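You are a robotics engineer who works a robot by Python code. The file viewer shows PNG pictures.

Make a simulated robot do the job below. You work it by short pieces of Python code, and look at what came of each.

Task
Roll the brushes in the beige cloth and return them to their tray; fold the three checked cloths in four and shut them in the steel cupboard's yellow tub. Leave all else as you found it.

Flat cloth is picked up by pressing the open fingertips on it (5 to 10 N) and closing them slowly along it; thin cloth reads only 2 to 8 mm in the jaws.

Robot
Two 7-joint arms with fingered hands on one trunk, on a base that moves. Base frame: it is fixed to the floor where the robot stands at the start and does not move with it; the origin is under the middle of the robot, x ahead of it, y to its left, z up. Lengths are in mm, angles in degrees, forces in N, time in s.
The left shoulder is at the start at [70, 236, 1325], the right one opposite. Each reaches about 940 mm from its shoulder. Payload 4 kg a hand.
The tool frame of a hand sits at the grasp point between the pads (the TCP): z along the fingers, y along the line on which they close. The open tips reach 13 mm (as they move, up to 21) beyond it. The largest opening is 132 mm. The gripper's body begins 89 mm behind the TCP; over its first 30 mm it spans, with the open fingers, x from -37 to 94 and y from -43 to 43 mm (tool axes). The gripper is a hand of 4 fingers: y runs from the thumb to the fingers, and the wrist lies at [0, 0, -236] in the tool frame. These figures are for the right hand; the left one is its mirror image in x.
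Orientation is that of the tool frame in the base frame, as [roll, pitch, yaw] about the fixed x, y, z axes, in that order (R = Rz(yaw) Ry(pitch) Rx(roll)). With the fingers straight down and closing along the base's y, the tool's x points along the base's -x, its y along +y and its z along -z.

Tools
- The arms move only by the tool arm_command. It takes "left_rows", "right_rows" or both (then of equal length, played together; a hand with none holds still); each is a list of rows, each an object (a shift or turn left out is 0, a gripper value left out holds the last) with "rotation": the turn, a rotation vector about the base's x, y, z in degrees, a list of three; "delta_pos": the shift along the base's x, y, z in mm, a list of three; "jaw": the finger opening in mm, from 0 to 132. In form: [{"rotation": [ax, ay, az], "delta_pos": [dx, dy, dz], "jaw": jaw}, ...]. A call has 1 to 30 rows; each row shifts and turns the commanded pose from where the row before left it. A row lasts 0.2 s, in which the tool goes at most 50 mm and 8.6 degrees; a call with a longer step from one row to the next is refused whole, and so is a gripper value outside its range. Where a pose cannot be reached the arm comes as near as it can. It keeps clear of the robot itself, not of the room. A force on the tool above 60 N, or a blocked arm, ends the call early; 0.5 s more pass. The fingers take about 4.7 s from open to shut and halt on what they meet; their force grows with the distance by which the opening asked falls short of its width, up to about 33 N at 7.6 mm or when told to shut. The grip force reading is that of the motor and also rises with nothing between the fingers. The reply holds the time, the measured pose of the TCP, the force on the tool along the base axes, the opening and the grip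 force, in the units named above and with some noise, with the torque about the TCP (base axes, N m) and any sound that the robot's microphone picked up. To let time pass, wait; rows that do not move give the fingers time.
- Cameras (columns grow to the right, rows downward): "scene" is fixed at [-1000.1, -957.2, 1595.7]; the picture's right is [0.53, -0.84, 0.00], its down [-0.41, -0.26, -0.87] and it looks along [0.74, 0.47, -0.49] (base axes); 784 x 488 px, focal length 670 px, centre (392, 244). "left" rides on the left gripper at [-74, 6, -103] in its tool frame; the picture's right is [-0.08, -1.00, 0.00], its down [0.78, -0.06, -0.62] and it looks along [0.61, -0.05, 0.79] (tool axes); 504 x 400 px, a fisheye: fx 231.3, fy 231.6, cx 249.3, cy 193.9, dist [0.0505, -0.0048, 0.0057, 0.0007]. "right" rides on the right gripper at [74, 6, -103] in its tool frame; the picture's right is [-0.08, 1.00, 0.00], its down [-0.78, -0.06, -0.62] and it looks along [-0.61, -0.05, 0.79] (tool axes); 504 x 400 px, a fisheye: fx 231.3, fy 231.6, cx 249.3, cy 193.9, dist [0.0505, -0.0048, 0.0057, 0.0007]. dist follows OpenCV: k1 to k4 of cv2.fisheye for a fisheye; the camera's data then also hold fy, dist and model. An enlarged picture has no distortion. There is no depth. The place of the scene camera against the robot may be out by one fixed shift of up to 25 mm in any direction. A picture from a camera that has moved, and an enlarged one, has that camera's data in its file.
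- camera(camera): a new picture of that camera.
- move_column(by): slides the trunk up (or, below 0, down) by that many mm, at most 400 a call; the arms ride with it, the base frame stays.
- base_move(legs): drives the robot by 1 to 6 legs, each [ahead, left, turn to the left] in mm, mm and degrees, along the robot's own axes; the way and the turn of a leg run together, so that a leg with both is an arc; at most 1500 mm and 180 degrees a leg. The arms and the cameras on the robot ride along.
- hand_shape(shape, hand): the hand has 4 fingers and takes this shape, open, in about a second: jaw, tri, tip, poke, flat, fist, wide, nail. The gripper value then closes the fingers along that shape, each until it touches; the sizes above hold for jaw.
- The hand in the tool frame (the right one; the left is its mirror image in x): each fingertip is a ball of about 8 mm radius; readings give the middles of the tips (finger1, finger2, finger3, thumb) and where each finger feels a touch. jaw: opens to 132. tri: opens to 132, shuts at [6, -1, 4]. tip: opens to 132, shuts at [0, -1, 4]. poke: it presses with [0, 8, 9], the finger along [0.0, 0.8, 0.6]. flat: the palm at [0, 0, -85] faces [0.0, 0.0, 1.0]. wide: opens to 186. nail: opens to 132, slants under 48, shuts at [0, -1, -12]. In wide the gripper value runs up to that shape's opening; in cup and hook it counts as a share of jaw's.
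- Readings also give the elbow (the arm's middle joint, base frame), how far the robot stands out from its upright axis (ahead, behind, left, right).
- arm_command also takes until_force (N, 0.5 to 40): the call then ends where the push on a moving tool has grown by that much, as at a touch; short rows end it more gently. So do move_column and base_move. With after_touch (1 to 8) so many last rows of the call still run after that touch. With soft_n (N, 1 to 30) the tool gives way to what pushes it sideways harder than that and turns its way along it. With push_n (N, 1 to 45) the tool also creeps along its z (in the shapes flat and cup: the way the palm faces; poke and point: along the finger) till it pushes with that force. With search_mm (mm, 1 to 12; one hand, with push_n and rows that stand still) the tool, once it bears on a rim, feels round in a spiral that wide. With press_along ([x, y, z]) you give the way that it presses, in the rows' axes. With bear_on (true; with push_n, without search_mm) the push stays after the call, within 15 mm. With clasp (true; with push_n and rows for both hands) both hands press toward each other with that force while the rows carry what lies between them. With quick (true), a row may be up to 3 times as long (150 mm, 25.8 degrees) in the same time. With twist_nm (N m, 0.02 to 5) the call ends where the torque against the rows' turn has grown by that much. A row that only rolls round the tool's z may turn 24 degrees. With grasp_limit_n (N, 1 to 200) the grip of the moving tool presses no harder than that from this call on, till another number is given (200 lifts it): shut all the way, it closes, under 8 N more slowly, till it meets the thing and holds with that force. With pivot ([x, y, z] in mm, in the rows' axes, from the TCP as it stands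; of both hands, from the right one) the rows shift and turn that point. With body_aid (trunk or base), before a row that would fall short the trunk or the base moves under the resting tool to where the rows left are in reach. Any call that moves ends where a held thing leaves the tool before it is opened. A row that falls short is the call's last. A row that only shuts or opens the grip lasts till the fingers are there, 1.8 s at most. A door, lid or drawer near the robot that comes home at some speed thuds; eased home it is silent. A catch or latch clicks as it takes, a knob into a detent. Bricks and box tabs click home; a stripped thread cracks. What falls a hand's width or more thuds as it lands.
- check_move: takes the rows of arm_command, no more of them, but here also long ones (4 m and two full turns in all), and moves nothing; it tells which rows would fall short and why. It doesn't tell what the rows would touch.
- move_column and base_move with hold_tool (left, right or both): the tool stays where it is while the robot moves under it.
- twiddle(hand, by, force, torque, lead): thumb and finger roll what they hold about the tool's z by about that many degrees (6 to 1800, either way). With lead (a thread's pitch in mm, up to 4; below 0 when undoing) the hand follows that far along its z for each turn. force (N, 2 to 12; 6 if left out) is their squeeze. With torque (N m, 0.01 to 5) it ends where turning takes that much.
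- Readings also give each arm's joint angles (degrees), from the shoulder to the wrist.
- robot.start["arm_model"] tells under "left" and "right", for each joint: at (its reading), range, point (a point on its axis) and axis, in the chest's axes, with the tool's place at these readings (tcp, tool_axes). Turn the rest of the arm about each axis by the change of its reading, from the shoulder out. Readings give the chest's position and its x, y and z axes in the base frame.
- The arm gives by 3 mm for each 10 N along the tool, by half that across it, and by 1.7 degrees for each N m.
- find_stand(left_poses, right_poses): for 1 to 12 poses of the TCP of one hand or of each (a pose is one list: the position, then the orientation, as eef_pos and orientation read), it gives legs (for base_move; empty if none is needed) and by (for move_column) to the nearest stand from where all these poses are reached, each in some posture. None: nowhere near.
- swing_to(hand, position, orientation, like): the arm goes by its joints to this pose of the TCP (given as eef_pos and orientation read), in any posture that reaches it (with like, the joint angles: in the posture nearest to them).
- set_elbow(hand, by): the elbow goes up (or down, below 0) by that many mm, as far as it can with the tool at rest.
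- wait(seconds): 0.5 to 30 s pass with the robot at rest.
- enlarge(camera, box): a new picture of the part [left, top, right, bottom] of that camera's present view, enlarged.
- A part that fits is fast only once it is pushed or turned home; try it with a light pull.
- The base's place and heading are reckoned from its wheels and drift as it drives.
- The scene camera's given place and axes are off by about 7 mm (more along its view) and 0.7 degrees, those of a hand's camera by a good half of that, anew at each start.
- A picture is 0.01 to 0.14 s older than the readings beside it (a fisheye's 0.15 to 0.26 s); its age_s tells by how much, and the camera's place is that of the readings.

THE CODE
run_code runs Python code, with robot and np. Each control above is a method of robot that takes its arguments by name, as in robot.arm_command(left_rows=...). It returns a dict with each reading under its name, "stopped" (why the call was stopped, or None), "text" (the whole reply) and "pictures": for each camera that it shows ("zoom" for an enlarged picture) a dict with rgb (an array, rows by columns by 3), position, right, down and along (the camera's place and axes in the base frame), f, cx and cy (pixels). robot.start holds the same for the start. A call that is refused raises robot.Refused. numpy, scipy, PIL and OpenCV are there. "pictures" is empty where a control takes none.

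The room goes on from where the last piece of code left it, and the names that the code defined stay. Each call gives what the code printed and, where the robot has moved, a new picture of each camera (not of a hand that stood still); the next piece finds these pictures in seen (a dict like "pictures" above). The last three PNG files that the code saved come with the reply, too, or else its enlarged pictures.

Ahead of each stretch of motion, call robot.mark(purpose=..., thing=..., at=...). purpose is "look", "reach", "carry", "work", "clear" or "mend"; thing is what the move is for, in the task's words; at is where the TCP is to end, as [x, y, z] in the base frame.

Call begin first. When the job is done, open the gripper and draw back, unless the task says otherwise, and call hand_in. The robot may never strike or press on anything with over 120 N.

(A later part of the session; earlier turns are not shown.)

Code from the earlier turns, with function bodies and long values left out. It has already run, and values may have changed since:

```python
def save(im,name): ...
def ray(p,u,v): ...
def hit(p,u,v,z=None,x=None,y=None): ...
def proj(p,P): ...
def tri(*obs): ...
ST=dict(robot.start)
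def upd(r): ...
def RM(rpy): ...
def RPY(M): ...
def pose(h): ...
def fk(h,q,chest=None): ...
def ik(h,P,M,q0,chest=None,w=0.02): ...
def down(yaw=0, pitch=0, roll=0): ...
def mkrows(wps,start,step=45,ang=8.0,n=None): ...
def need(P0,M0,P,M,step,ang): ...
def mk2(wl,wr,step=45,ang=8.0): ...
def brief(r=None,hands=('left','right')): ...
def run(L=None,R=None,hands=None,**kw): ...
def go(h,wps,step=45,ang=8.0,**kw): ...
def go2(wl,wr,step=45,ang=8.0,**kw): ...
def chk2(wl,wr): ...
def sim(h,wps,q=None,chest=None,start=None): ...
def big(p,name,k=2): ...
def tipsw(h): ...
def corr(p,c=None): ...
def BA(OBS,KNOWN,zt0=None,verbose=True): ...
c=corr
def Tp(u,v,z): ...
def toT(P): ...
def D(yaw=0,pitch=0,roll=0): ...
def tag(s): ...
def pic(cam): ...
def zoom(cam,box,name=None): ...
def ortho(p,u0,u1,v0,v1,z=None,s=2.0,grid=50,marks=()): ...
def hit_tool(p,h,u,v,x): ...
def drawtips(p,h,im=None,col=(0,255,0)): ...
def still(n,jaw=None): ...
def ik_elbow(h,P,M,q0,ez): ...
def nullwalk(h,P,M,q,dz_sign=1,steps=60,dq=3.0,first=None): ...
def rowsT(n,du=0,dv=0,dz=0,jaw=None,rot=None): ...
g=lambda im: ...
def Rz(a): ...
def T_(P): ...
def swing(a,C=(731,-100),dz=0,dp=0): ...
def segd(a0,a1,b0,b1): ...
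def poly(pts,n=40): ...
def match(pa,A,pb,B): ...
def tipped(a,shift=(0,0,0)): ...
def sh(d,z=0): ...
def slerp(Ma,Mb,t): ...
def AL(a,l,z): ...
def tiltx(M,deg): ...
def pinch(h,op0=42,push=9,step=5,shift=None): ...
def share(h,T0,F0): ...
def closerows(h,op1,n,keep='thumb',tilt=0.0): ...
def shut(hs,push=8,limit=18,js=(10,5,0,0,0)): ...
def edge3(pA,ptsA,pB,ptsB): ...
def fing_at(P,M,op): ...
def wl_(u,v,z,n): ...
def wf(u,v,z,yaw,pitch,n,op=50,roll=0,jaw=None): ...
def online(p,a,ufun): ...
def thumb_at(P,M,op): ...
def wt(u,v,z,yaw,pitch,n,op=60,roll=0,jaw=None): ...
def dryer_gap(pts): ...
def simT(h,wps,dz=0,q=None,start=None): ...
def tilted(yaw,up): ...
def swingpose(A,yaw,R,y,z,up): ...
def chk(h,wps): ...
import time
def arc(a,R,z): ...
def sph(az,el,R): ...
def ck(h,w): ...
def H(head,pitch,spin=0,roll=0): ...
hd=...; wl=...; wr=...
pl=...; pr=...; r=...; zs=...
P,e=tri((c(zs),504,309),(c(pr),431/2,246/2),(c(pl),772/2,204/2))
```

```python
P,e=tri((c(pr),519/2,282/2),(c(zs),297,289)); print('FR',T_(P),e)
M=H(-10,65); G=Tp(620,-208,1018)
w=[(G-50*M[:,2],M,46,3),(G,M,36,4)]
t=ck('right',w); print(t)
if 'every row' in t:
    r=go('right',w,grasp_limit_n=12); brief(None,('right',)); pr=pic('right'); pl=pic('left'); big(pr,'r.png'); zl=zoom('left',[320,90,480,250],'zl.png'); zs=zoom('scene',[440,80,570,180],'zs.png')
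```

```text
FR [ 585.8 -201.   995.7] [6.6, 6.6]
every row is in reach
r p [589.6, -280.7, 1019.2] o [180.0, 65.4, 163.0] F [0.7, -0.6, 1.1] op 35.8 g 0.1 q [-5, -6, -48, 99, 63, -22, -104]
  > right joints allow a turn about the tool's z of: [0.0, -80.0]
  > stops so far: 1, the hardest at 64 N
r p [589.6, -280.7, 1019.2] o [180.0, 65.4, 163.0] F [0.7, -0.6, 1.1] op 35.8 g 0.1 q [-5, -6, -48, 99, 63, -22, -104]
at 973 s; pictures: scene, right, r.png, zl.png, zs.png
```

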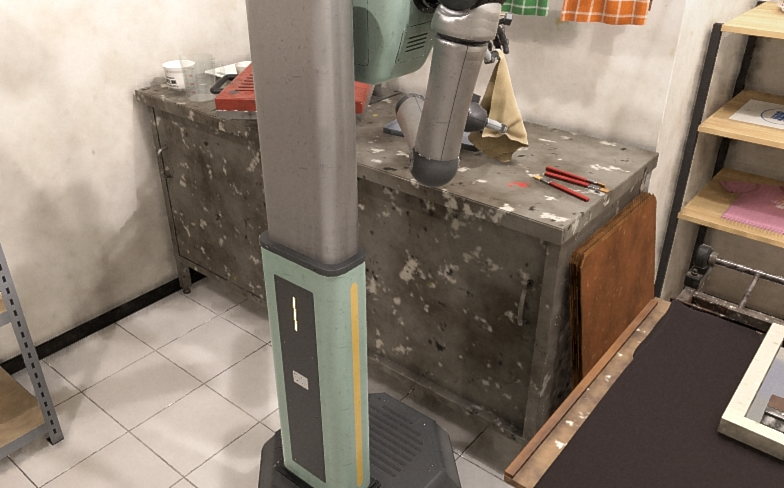

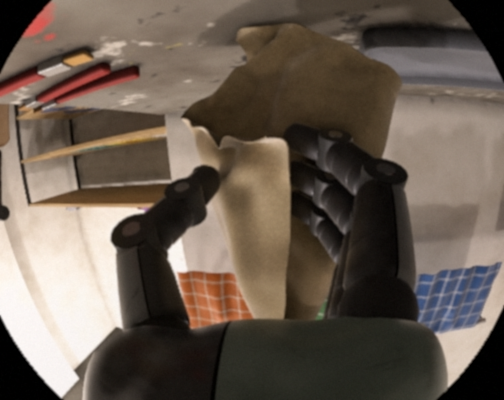

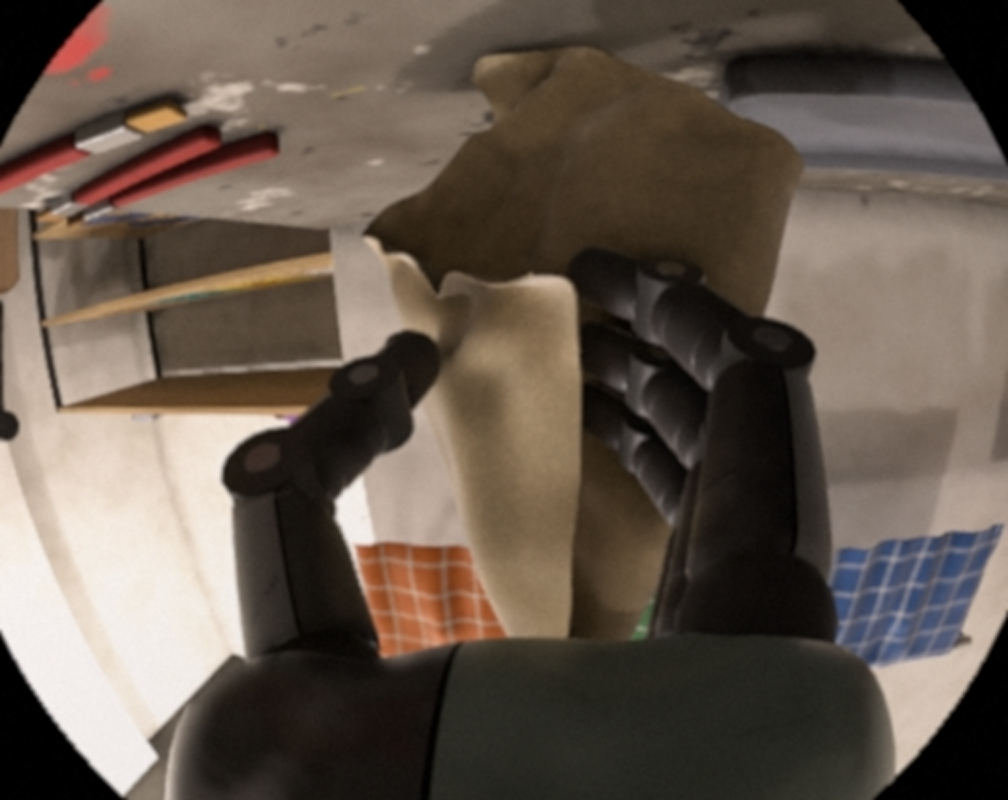

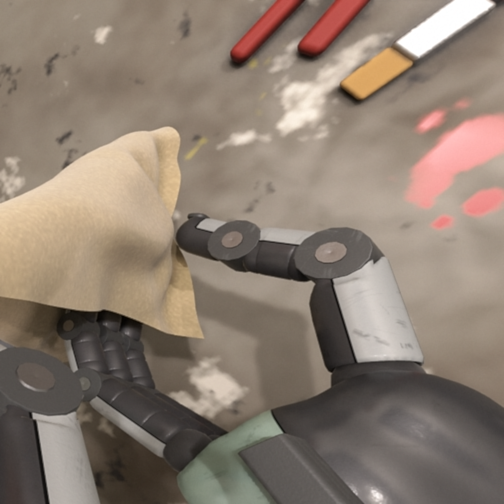

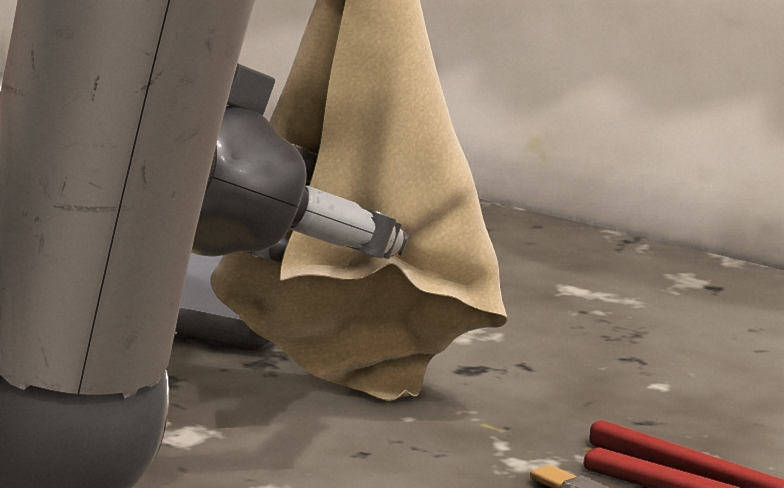

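```python
P,M=pose('right'); d=list(map(float,-2.5*M[:,2]))
r=run(R=[dict(delta_pos=d if i<3 else [0,0,0],rotation=[0,0,0],jaw=j) for i,j in enumerate((30,24,18,12,6,0,0,0))],grasp_limit_n=12); brief(None,('right',))
robot.mark(purpose='carry',thing='beige cloth',at=list(map(float,Tp(610,-280,1150))))
wl=[(Tp(630,-130,1180),D(-80,48,-4),None,6),(Tp(610,-98,1150),D(-90,42,-4),None,7)]
wr=[(Tp(612,-245,1080),H(0,56,42),None,6),(Tp(610,-278,1150),D(90,42,4),None,7)]
r=chk2(wl,wr)
if 'every row' in r['text']:
    r=go2(wl,wr); brief(r); pr=pic('right'); pl=pic('left'); zs=zoom('scene',[410,45,600,190],'zs.png')
```

```text
r p [583.1, -278.8, 1022.1] o [-179.9, 65.4, 163.0] F [1.1, -0.6, 1.0] op 2.8 g 12.1 q [-6, -6, -48, 100, 63, -22, -105]
  > right joints allow a turn about the tool's z of: [0.0, -80.0]
  > stops so far: 1, the hardest at 64 N
r p [583.1, -278.8, 1022.1] o [-179.9, 65.4, 163.0] F [1.1, -0.6, 1.0] op 2.8 g 12.1 q [-6, -6, -48, 100, 63, -22, -105]
right hand would fall short: row 9, 10, 11 (row 9: joint 5, 7 at its end (1 is at the shoulder); short by 12.0 mm and 7.0 degrees; another posture of the arm reaches the last pose; with body_aid the robot looks for a place from which the rows are in reach)
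left fingertips at the last pose, as now bent (base frame): [[593.0, -193.0, 1151.0], [605.0, -172.0, 1152.0], [600.0, -148.0, 1149.0], [591.0, -170.0, 1147.0]]
right fingertips at the last pose, as now bent (base frame): [[570.0, -372.0, 1145.0], [567.0, -348.0, 1139.0], [573.0, -326.0, 1146.0], [576.0, -349.0, 1153.0]]
at 976 s; pictures: scene, right
```

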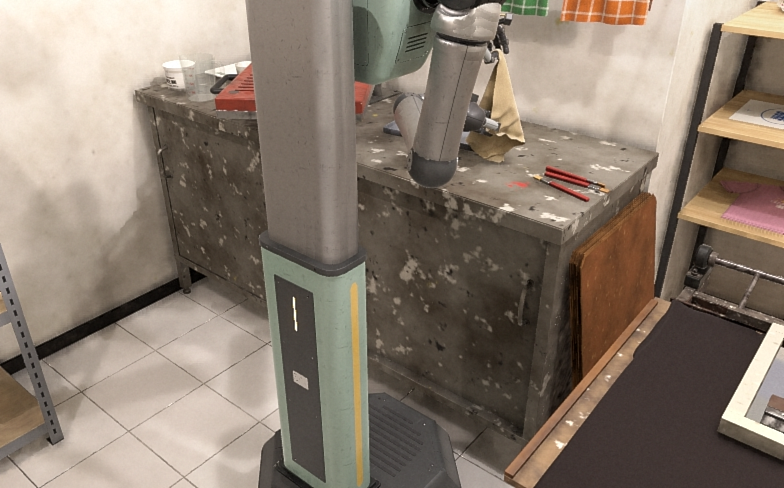

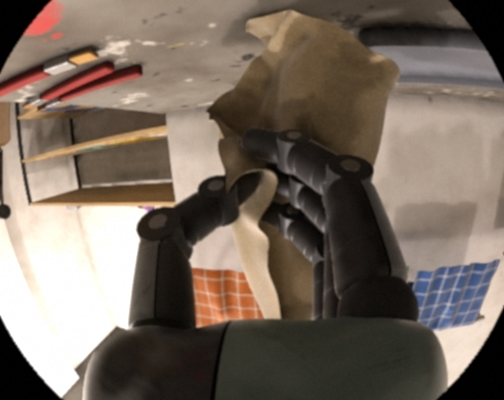

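```python
wl=[(Tp(630,-130,1180),D(-80,48,-4),None,6),(Tp(610,-98,1150),D(-90,42,-4),None,8)]
for a,b in [(H(20,52,10),D(80,35,18)),(H(25,50,0),D(70,32,20)),(H(10,54,25),D(75,40,12))]:
    wr=[(Tp(612,-245,1080),a,None,6),(Tp(610,-278,1150),b,None,8)]
    r=chk2(wl,wr)
    if 'every row' in r['text']: break
if 'every row' in r['text']:
    r=go2(wl,wr); brief(r); pr=pic('right'); pl=pic('left'); zs=zoom('scene',[410,45,600,190],'zs.png')
```

```text
every row is in reach
left fingertips at the last pose, as now bent (base frame): [[593.0, -193.0, 1150.0], [605.0, -172.0, 1152.0], [600.0, -148.0, 1149.0], [591.0, -170.0, 1147.0]]
right fingertips at the last pose, as now bent (base frame): [[571.0, -370.0, 1139.0], [567.0, -345.0, 1140.0], [575.0, -327.0, 1155.0], [578.0, -350.0, 1152.0]]
l p [593.3, -170.2, 1150.2] o [138.0, 2.9, 80.7] F [-0.8, 0.3, 0.2] op 0.0 g 11.8 q [7, -2, -13, 130, -50, -97, 60]
r p [572.9, -349.8, 1150.6] o [-146.5, 20.6, -95.1] F [1.0, -0.6, 0.5] op 0.0 g 11.6 q [49, 41, -48, 126, -84, -42, -25]
  > left joints allow a turn about the tool's z of: [60.0, -130.0]
  > right joints allow a turn about the tool's z of: [190.0, -150.0]
  > stops so far: 1, the hardest at 64 N
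l p [593.3, -170.2, 1150.2] o [138.0, 2.9, 80.7] F [-0.8, 0.3, 0.2] op 0.0 g 11.8 q [7, -2, -13, 130, -50, -97, 60]
r p [572.9, -349.8, 1150.6] o [-146.5, 20.6, -95.1] F [1.0, -0.6, 0.5] op 0.0 g 11.6 q [49, 41, -48, 126, -84, -42, -25]
  > left joints allow a turn about the tool's z of: [60.0, -130.0]
  > right joints allow a turn about the tool's z of: [190.0, -150.0]
  > stops so far: 1, the hardest at 64 N
at 982 s; pictures: scene, right, left, zs.png
```

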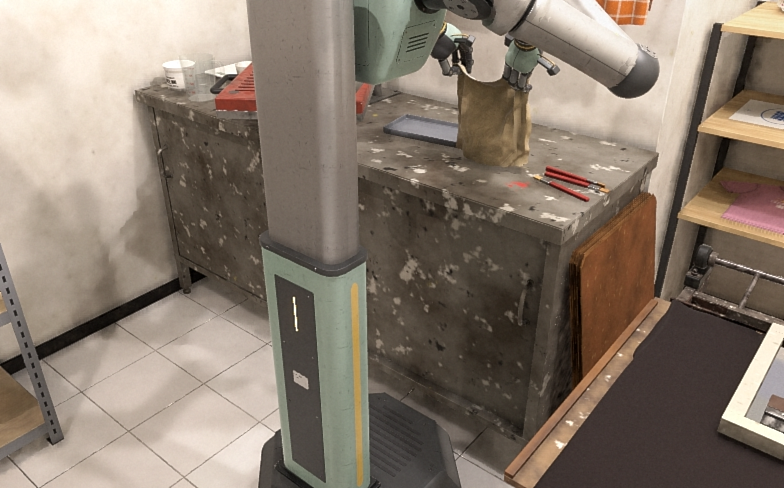

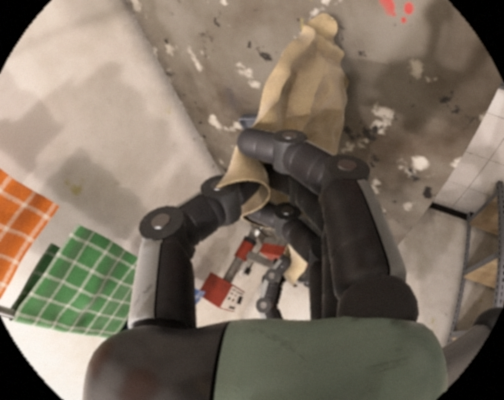

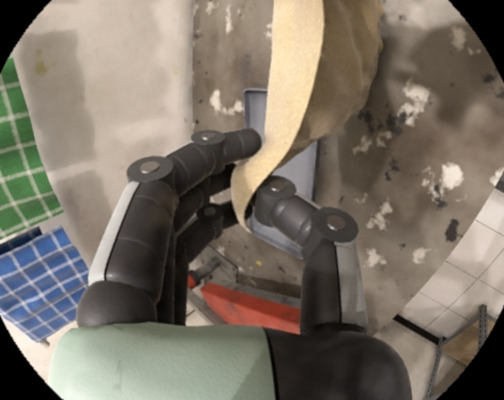

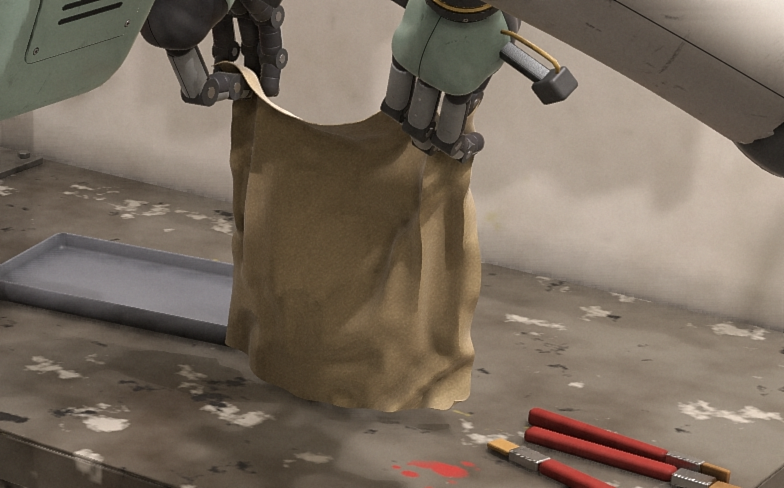

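```python
robot.mark(purpose='carry',thing='beige cloth',at=list(map(float,Tp(660,-290,942))))
r=robot.base_move(legs=[[-130,0,0]]); upd(r); print(ST['robot x, y, heading'],T_(pose('left')[0]),T_(pose('right')[0]),T_(np.array(ST['chest position'])))
wl=[(Tp(448,-88,1142),D(-90,40,-4),None,4),(Tp(462,-86,1112),D(-90,38,-4),None,3),(Tp(520,-85,1058),D(-90,33,-5),None,4),(Tp(592,-85,995),D(-90,28,-6),None,5),(Tp(655,-85,942),D(-90,22,-8),None,5)]
wr=[(Tp(448,-288,1142),D(84,33,16),None,4),(Tp(462,-288,1112),D(86,32,14),None,3),(Tp(520,-288,1058),D(88,30,12),None,4),(Tp(592,-288,995),D(90,27,10),None,5),(Tp(655,-288,942),D(90,22,8),None,5)]
r=chk2(wl,wr)
if 'every row' in r['text']:
    r=go2(wl,wr); brief(r); pr=pic('right'); pl=pic('left'); zs=zoom('scene',[400,110,570,216],'zs.png'); save(ortho(pl,420,720,-330,-30,z=904,s=2.5),'o.png')
```

```text
[-78.8, -175.5, -6.5] [ 477.3  -97.1 1150.5] [ 479.  -277.1 1150.9] [ -51.2 -184.1 1448. ]
every row is in reach
left fingertips at the last pose, as now bent (base frame): [[639.0, -186.0, 942.0], [653.0, -165.0, 939.0], [646.0, -141.0, 937.0], [637.0, -163.0, 939.0]]
right fingertips at the last pose, as now bent (base frame): [[615.0, -387.0, 937.0], [608.0, -363.0, 931.0], [618.0, -342.0, 942.0], [620.0, -365.0, 942.0]]
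l p [640.8, -162.6, 942.1] o [157.8, 7.5, 80.2] F [-0.3, -0.6, 0.2] op 0.0 g 11.9 q [34, 3, -17, 61, -37, -65, 51]
r p [616.1, -364.4, 941.9] o [-157.7, 7.3, -94.0] F [0.6, 0.6, 0.2] op 0.0 g 12.0 q [60, 20, -73, 58, -52, -29, -72]
  > left joints allow a turn about the tool's z of: [330.0, -110.0]
  > right joints allow a turn about the tool's z of: [290.0, -150.0]
  > stops so far: 1, the hardest at 64 N
l p [640.8, -162.6, 942.1] o [157.8, 7.5, 80.2] F [-0.3, -0.6, 0.2] op 0.0 g 11.9 q [34, 3, -17, 61, -37, -65, 51]
r p [616.1, -364.4, 941.9] o [-157.7, 7.3, -94.0] F [0.6, 0.6, 0.2] op 0.0 g 12.0 q [60, 20, -73, 58, -52, -29, -72]
  > left joints allow a turn about the tool's z of: [330.0, -110.0]
  > right joints allow a turn about the tool's z of: [290.0, -150.0]
  > stops so far: 1, the hardest at 64 N
at 990 s; pictures: scene, right, left, zs.png, o.png
```

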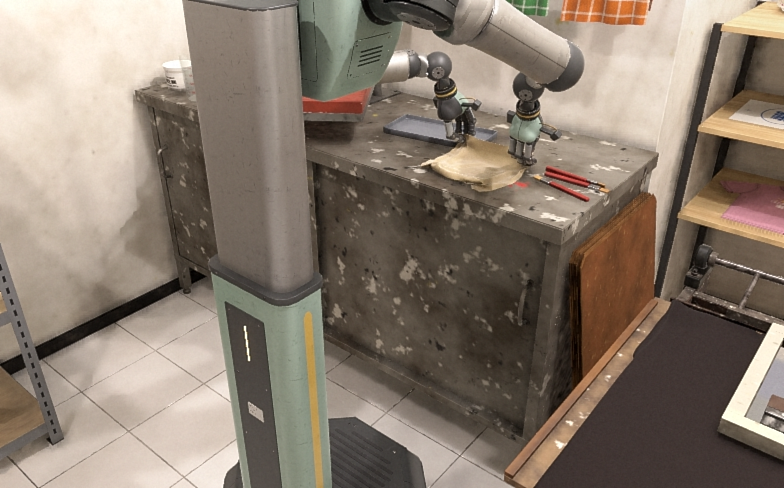

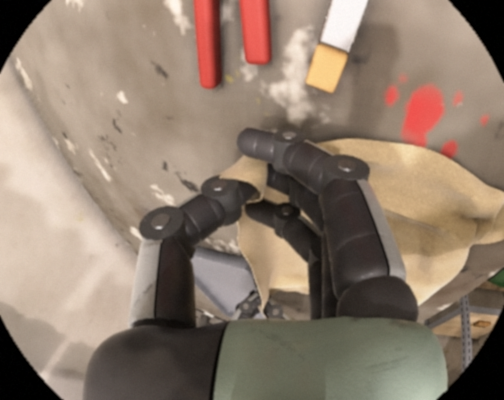

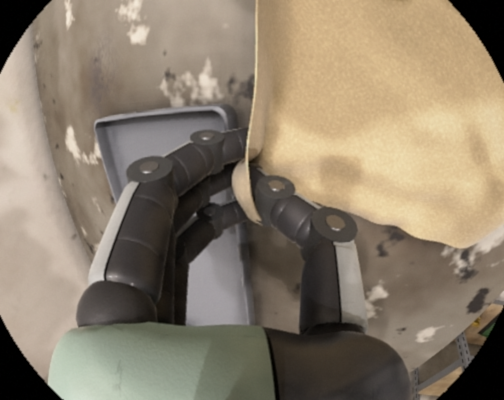

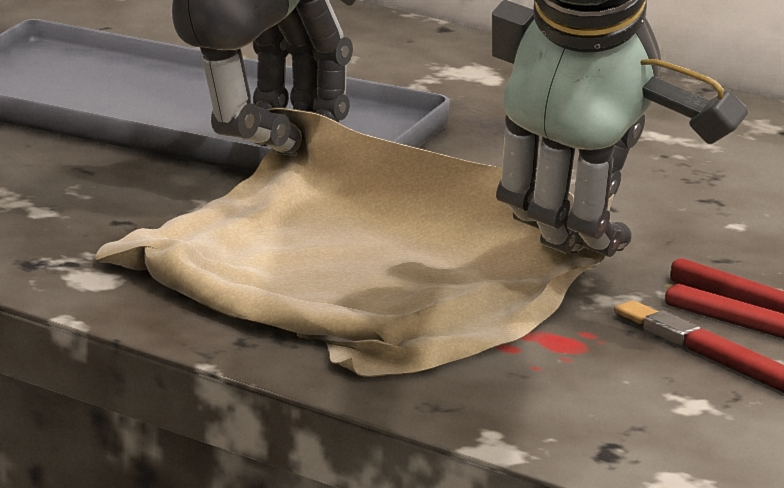

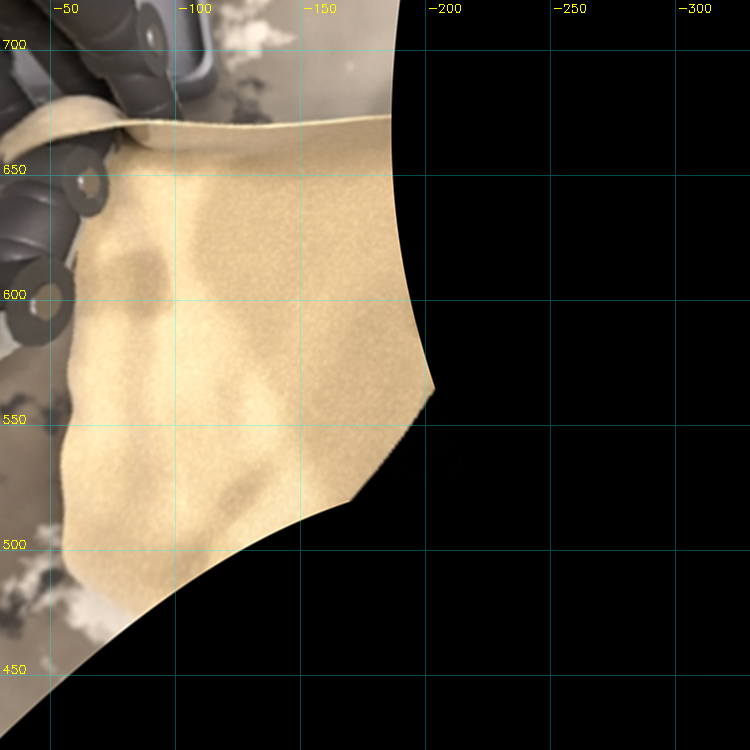

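```python
robot.mark(purpose='mend',thing='beige cloth',at=list(map(float,Tp(435,-288,1135))))
wl=[(Tp(580,-85,1040),D(-90,30,-5),None,4),(Tp(490,-85,1125),D(-90,36,-4),None,4),(Tp(435,-85,1138),D(-90,40,-4),None,4)]
wr=[(Tp(580,-290,1040),D(90,28,12),None,4),(Tp(490,-290,1125),D(88,32,14),None,4),(Tp(435,-290,1138),D(86,33,16),None,4)]
r=chk2(wl,wr)
if 'every row' in r['text']:
    r=go2(wl,wr); brief(r); upd(robot.wait(seconds=1)); pr=pic('right'); pl=pic('left'); zs=zoom('scene',[380,70,560,215],'zs.png'); zr=zoom('right',[200,0,400,160],'zr.png')
```

```text
every row is in reach
left fingertips at the last pose, as now bent (base frame): [[421.0, -160.0, 1137.0], [434.0, -139.0, 1139.0], [426.0, -115.0, 1134.0], [420.0, -137.0, 1134.0]]
right fingertips at the last pose, as now bent (base frame): [[397.0, -362.0, 1129.0], [391.0, -337.0, 1125.0], [398.0, -317.0, 1141.0], [401.0, -341.0, 1139.0]]
l p [421.0, -136.3, 1138.1] o [140.1, 3.0, 80.6] F [-0.7, 0.3, 0.3] op 0.0 g 12.2 q [-1, -5, -10, 136, -51, -98, 55]
r p [397.3, -339.7, 1137.5] o [-146.9, 15.6, -91.5] F [1.1, -1.1, 0.4] op 0.0 g 12.2 q [69, 49, -76, 135, -74, -40, -17]
  > left joints allow a turn about the tool's z of: [40.0, -130.0]
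  > right joints allow a turn about the tool's z of: [190.0, -150.0]
  > stops so far: 1, the hardest at 64 N
l p [421.0, -136.3, 1138.1] o [140.1, 3.0, 80.6] F [-0.7, 0.3, 0.3] op 0.0 g 12.2 q [-1, -5, -10, 136, -51, -98, 55]
r p [397.3, -339.7, 1137.5] o [-146.9, 15.6, -91.5] F [1.1, -1.1, 0.4] op 0.0 g 12.2 q [69, 49, -76, 135, -74, -40, -17]
  > left joints allow a turn about the tool's z of: [40.0, -130.0]
  > right joints allow a turn about the tool's z of: [190.0, -150.0]
  > stops so far: 1, the hardest at 64 N
at 994 s; pictures: scene, right, left, zs.png, zr.png
```

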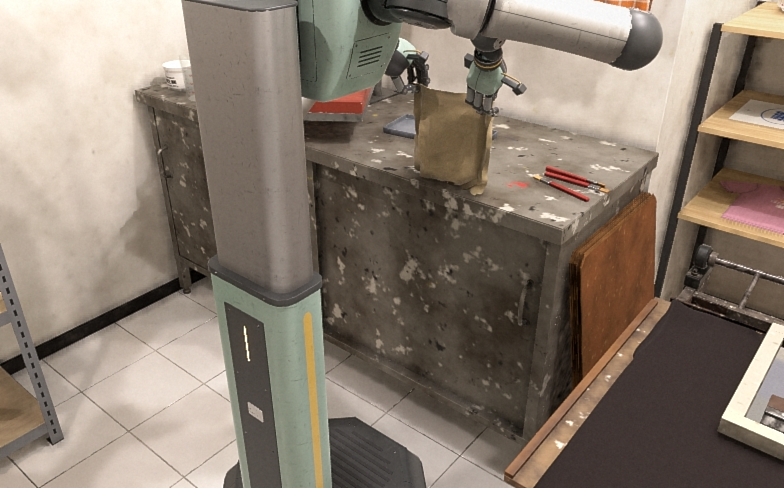

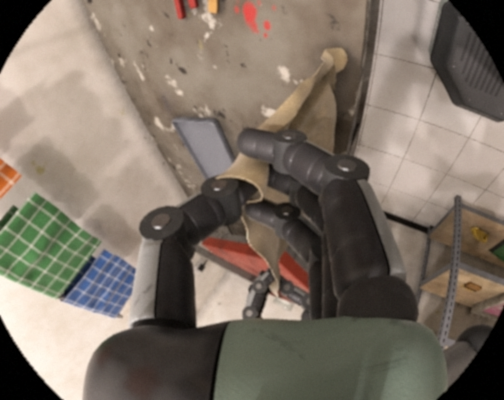

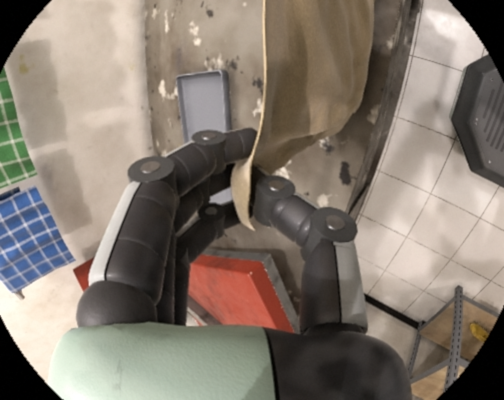

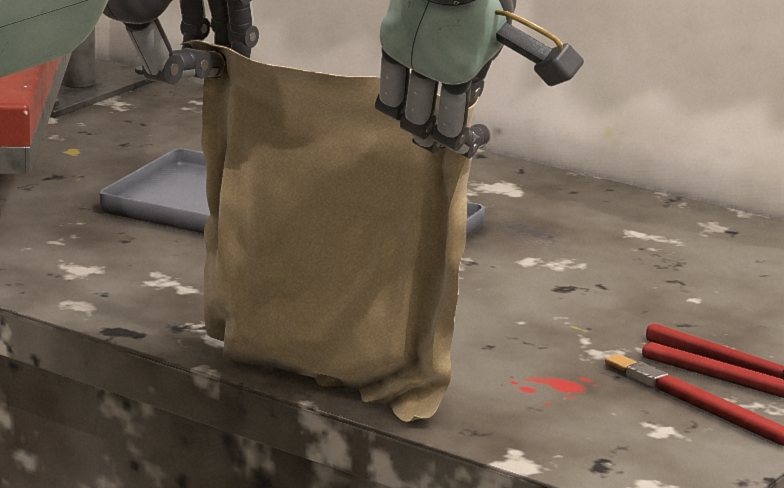

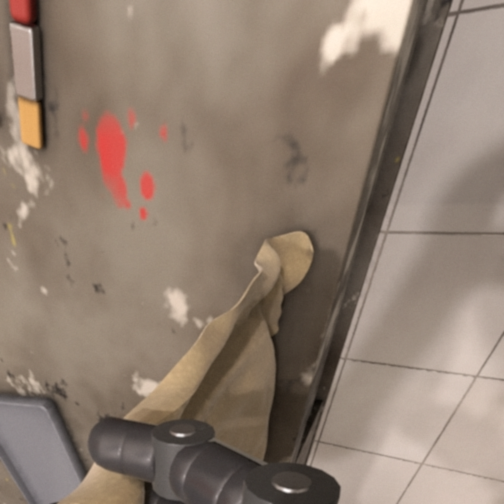

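```python
wl=[(Tp(490,-84,1126),D(-90,38,-4),None,6),(Tp(540,-84,1095),D(-90,35,-4),None,4)]
wr=[(Tp(490,-291,1128),D(88,32,14),None,6),(Tp(540,-291,1097),D(88,30,14),None,4)]
r=chk2(wl,wr)
if 'every row' in r['text']:
    r=go2(wl,wr); brief(r); zs=zoom('scene',[400,130,520,205],'zs.png'); zr=zoom('right',[220,0,440,200],'zr.png'); zl=zoom('left',[250,0,470,200],'zl.png')
```

```text
every row is in reach
left fingertips at the last pose, as now bent (base frame): [[523.0, -171.0, 1093.0], [538.0, -150.0, 1095.0], [530.0, -126.0, 1091.0], [524.0, -148.0, 1091.0]]
right fingertips at the last pose, as now bent (base frame): [[500.0, -376.0, 1090.0], [494.0, -351.0, 1085.0], [502.0, -331.0, 1099.0], [505.0, -355.0, 1098.0]]
l p [527.2, -147.8, 1093.4] o [144.5, 3.4, 80.4] F [-0.4, -0.6, -0.1] op 0.0 g 12.5 q [13, -2, -9, 113, -48, -91, 55]
r p [502.2, -353.2, 1096.3] o [-149.4, 13.2, -91.3] F [0.9, -0.3, 0.9] op 0.0 g 12.0 q [67, 43, -75, 110, -64, -34, -40]
  > left joints allow a turn about the tool's z of: [80.0, -200.0]
  > right joints allow a turn about the tool's z of: [220.0, -140.0]
  > stops so far: 1, the hardest at 64 N
l p [527.2, -147.8, 1093.4] o [144.5, 3.4, 80.4] F [-0.4, -0.6, -0.1] op 0.0 g 12.5 q [13, -2, -9, 113, -48, -91, 55]
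r p [502.2, -353.2, 1096.3] o [-149.4, 13.2, -91.3] F [0.9, -0.3, 0.9] op 0.0 g 12.0 q [67, 43, -75, 110, -64, -34, -40]
  > left joints allow a turn about the tool's z of: [80.0, -200.0]
  > right joints allow a turn about the tool's z of: [220.0, -140.0]
  > stops so far: 1, the hardest at 64 N
at 997 s; pictures: scene, right, left, zs.png, zr.png, zl.png
```

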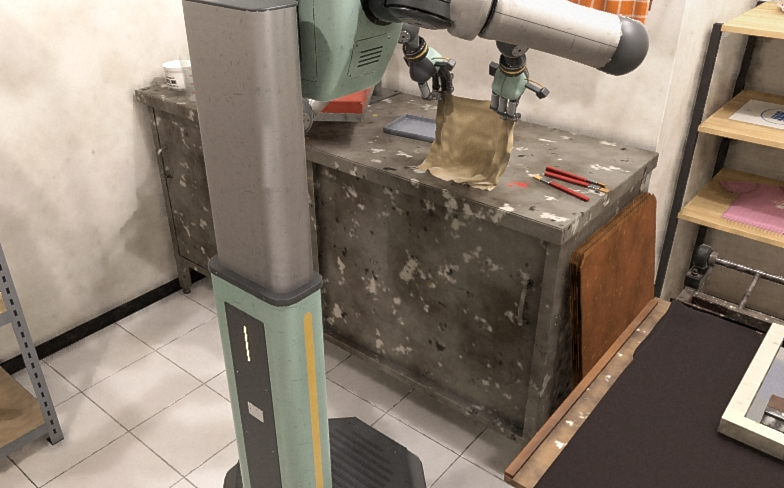

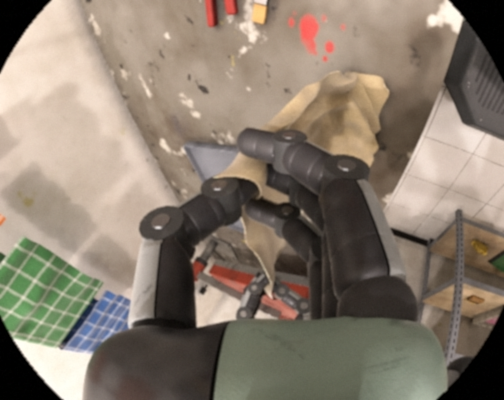

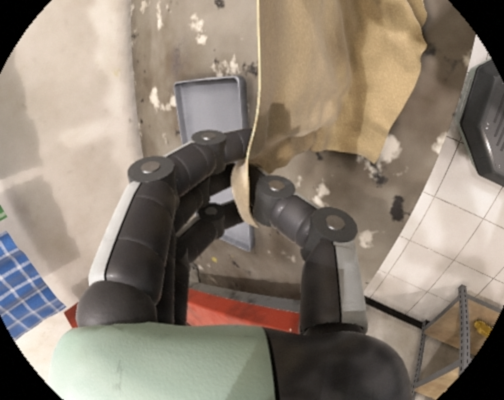

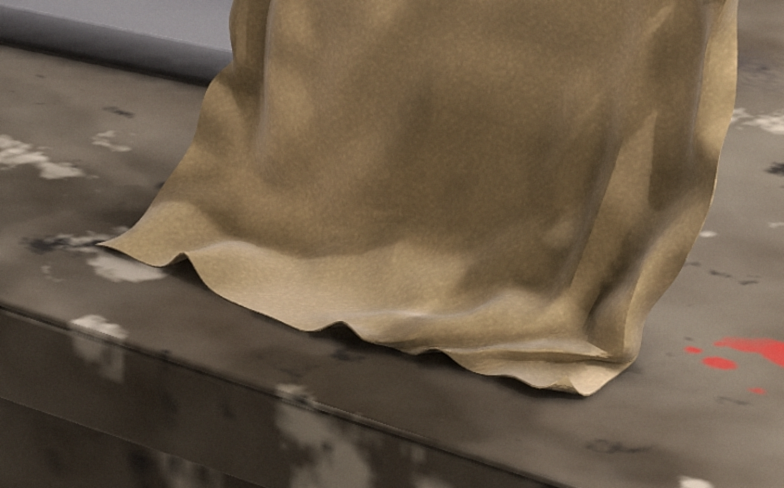

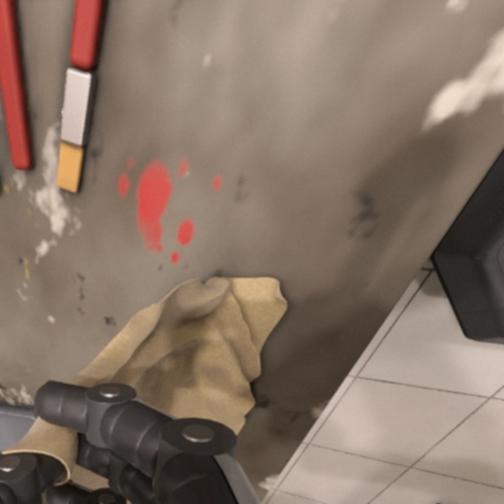

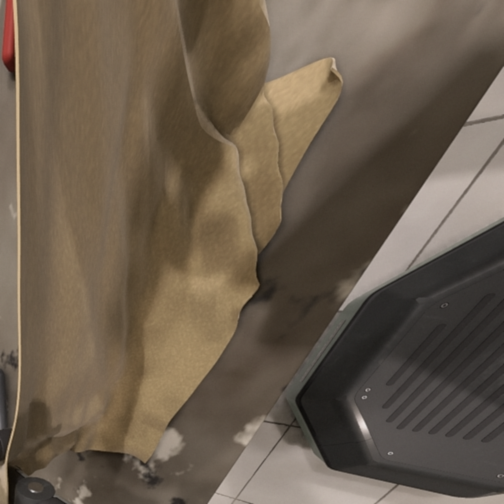

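```python
wl=[(Tp(600,-84,1025),D(-90,30,-5),None,5),(Tp(660,-84,948),D(-90,22,-10),None,6)]
wr=[(Tp(600,-290,1027),D(90,27,10),None,5),(Tp(660,-290,948),D(90,22,8),None,6)]
r=chk2(wl,wr)
if 'every row' in r['text']:
    r=go2(wl,wr); brief(r); pr=pic('right'); pl=pic('left'); zs=zoom('scene',[400,110,570,216],'zs.png'); save(ortho(pl,420,720,-330,-30,z=904,s=2.5),'o.png'); save(ortho(pr,420,720,-400,-100,z=904,s=2.5),'o2.png')
```

```text
every row is in reach
left fingertips at the last pose, as now bent (base frame): [[641.0, -186.0, 950.0], [656.0, -166.0, 946.0], [648.0, -141.0, 943.0], [641.0, -163.0, 947.0]]
right fingertips at the last pose, as now bent (base frame): [[617.0, -391.0, 943.0], [610.0, -366.0, 938.0], [620.0, -345.0, 948.0], [623.0, -369.0, 949.0]]
l p [644.9, -162.0, 948.8] o [157.8, 9.2, 79.7] F [0.0, -1.4, 0.0] op 0.0 g 11.3 q [35, 3, -15, 61, -40, -65, 51]
r p [619.8, -366.6, 948.9] o [-158.1, 7.4, -93.9] F [0.3, 1.0, 0.9] op 0.0 g 12.6 q [65, 21, -83, 59, -51, -23, -66]
  > left joints allow a turn about the tool's z of: [330.0, -110.0]
  > right joints allow a turn about the tool's z of: [330.0, -150.0]
  > stops so far: 1, the hardest at 64 N
l p [644.9, -162.0, 948.8] o [157.8, 9.2, 79.7] F [0.0, -1.4, 0.0] op 0.0 g 11.3 q [35, 3, -15, 61, -40, -65, 51]
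r p [619.8, -366.6, 948.9] o [-158.1, 7.4, -93.9] F [0.3, 1.0, 0.9] op 0.0 g 12.6 q [65, 21, -83, 59, -51, -23, -66]
  > left joints allow a turn about the tool's z of: [330.0, -110.0]
  > right joints allow a turn about the tool's z of: [330.0, -150.0]
  > stops so far: 1, the hardest at 64 N
at 999 s; pictures: scene, right, left, zs.png, o.png, o2.png
```

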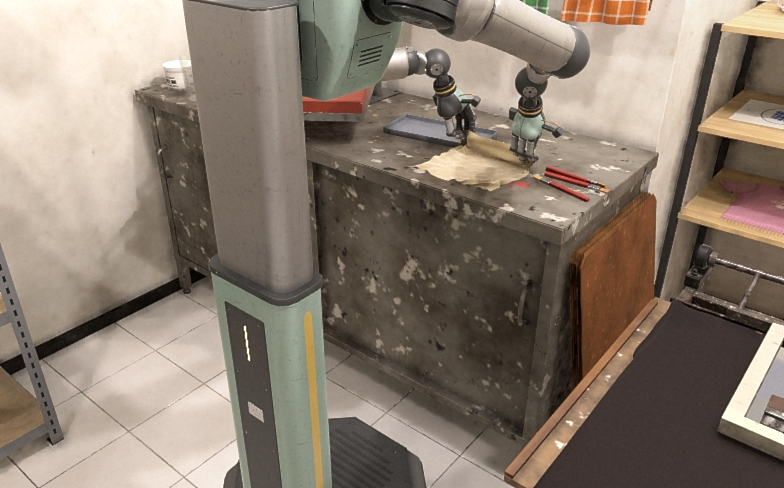

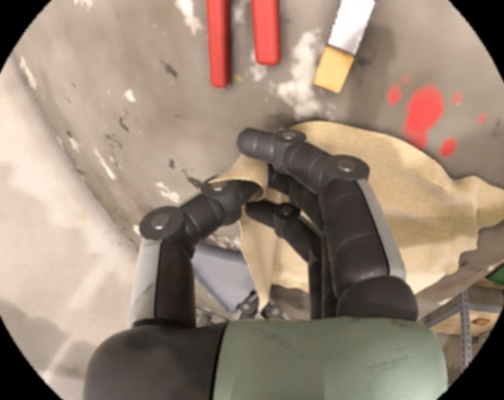

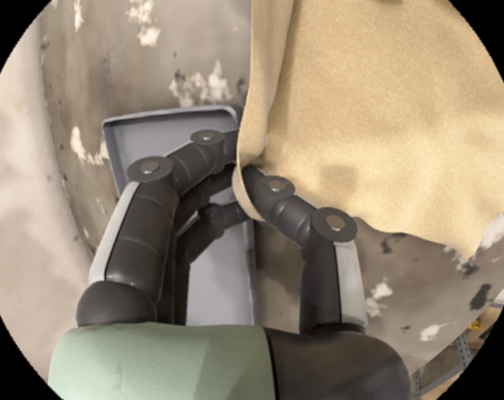

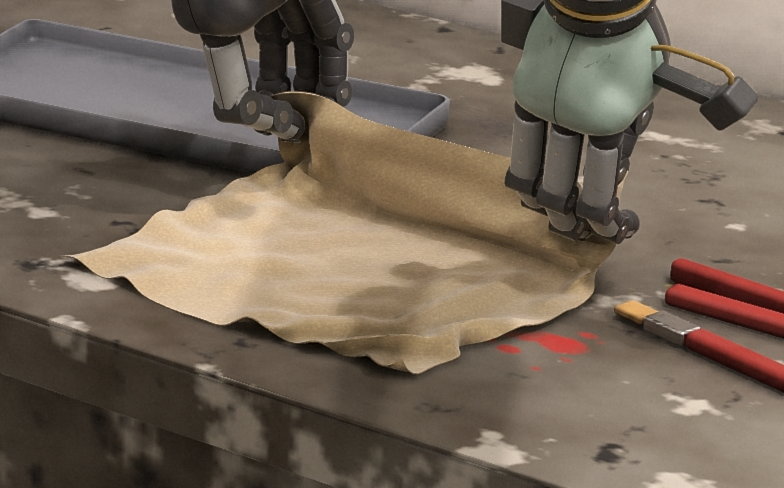

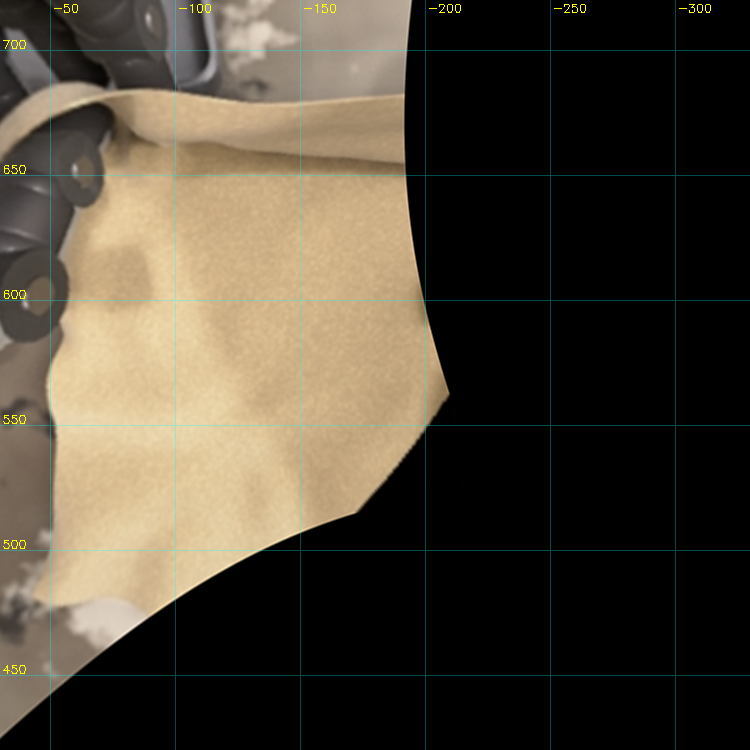

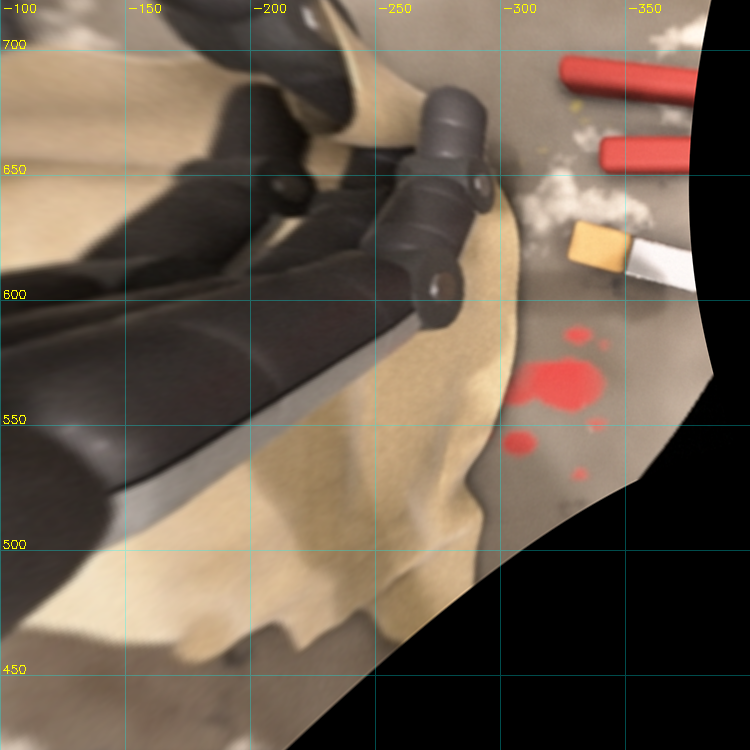

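```python
print(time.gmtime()[3:6])
robot.mark(purpose='reach',thing='brushes',at=list(map(float,Tp(657,-482,917))))
r=robot.base_move(legs=[[115,0,0]],hold_tool='both'); upd(r); brief(r); print(T_(pose('left')[0]),T_(pose('right')[0]),T_(np.array(ST['chest position'])))
PL,ML=pose('left'); PR,MR=pose('right')
wl=[(Tp(664,-84,947),D(-90,22,-14),None,2),(Tp(664,-84,947),D(-90,22,-18),None,4),(Tp(664,-84,947),D(-90,22,-22),None,3),(Tp(664,-84,947),D(-90,22,-22),None,6)]
wr=[(Tp(670,-289,947),D(90,18,8),None,2),(Tp(670,-289,947),D(90,18,8),22,4),(Tp(664,-335,975),D(90,12,6),26,3),(Tp(655,-470,965),D(90,0,0),28,6)]
r=chk2(wl,wr)
if 'every row' in r['text']:
    r=go2(wl,wr); brief(r); pr=pic('right'); pl=pic('left'); zs=zoom('scene',[400,110,620,230],'zs.png'); save(ortho(pr,560,740,-545,-300,z=911,s=3.5),'o.png'); big(pl,'l.png')
```

```text
(0, 55, 15)
l p [641.8, -160.6, 948.6] o [157.6, 9.1, 79.6] F [-0.3, -0.9, 0.1] op 0.0 g 11.6 q [15, 2, -9, 90, -49, -76, 57]
r p [617.1, -366.0, 948.6] o [-158.0, 7.4, -93.8] F [0.8, 0.5, 0.5] op 0.0 g 11.6 q [60, 34, -84, 90, -54, -35, -51]
  > stops so far: 1, the hardest at 64 N
[656.4 -82.3 948.6] [ 656.6 -289.2  948.6] [  64.4 -183.  1448.4]
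every row is in reach
left fingertips at the last pose, as now bent (base frame): [[645.0, -186.0, 953.0], [661.0, -168.0, 945.0], [656.0, -144.0, 937.0], [647.0, -164.0, 945.0]]
right fingertips at the last pose, as now bent (base frame): [[591.0, -569.0, 963.0], [583.0, -545.0, 958.0], [596.0, -524.0, 962.0], [598.0, -547.0, 964.0]]
l p [649.7, -163.9, 946.9] o [156.6, 20.3, 74.7] F [-0.4, 0.4, 0.1] op 0.0 g 11.7 q [17, -4, 7, 83, -65, -69, 55]
r p [594.3, -546.3, 964.2] o [-179.9, 0.2, -96.8] F [-0.2, 0.0, 0.3] op 27.0 g 0.1 q [71, 38, -87, 68, -76, -11, -61]
  > left joints allow a turn about the tool's z of: [320.0, -20.0]
  > right joints allow a turn about the tool's z of: [240.0, -130.0]
  > stops so far: 1, the hardest at 64 N
l p [649.7, -163.9, 946.9] o [156.6, 20.3, 74.7] F [-0.4, 0.4, 0.1] op 0.0 g 11.7 q [17, -4, 7, 83, -65, -69, 55]
r p [594.3, -546.3, 964.2] o [-179.9, 0.2, -96.8] F [-0.2, 0.0, 0.3] op 27.0 g 0.1 q [71, 38, -87, 68, -76, -11, -61]
  > left joints allow a turn about the tool's z of: [320.0, -20.0]
  > right joints allow a turn about the tool's z of: [240.0, -130.0]
  > stops so far: 1, the hardest at 64 N
at 1006 s; pictures: scene, right, left, zs.png, o.png, l.png
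```

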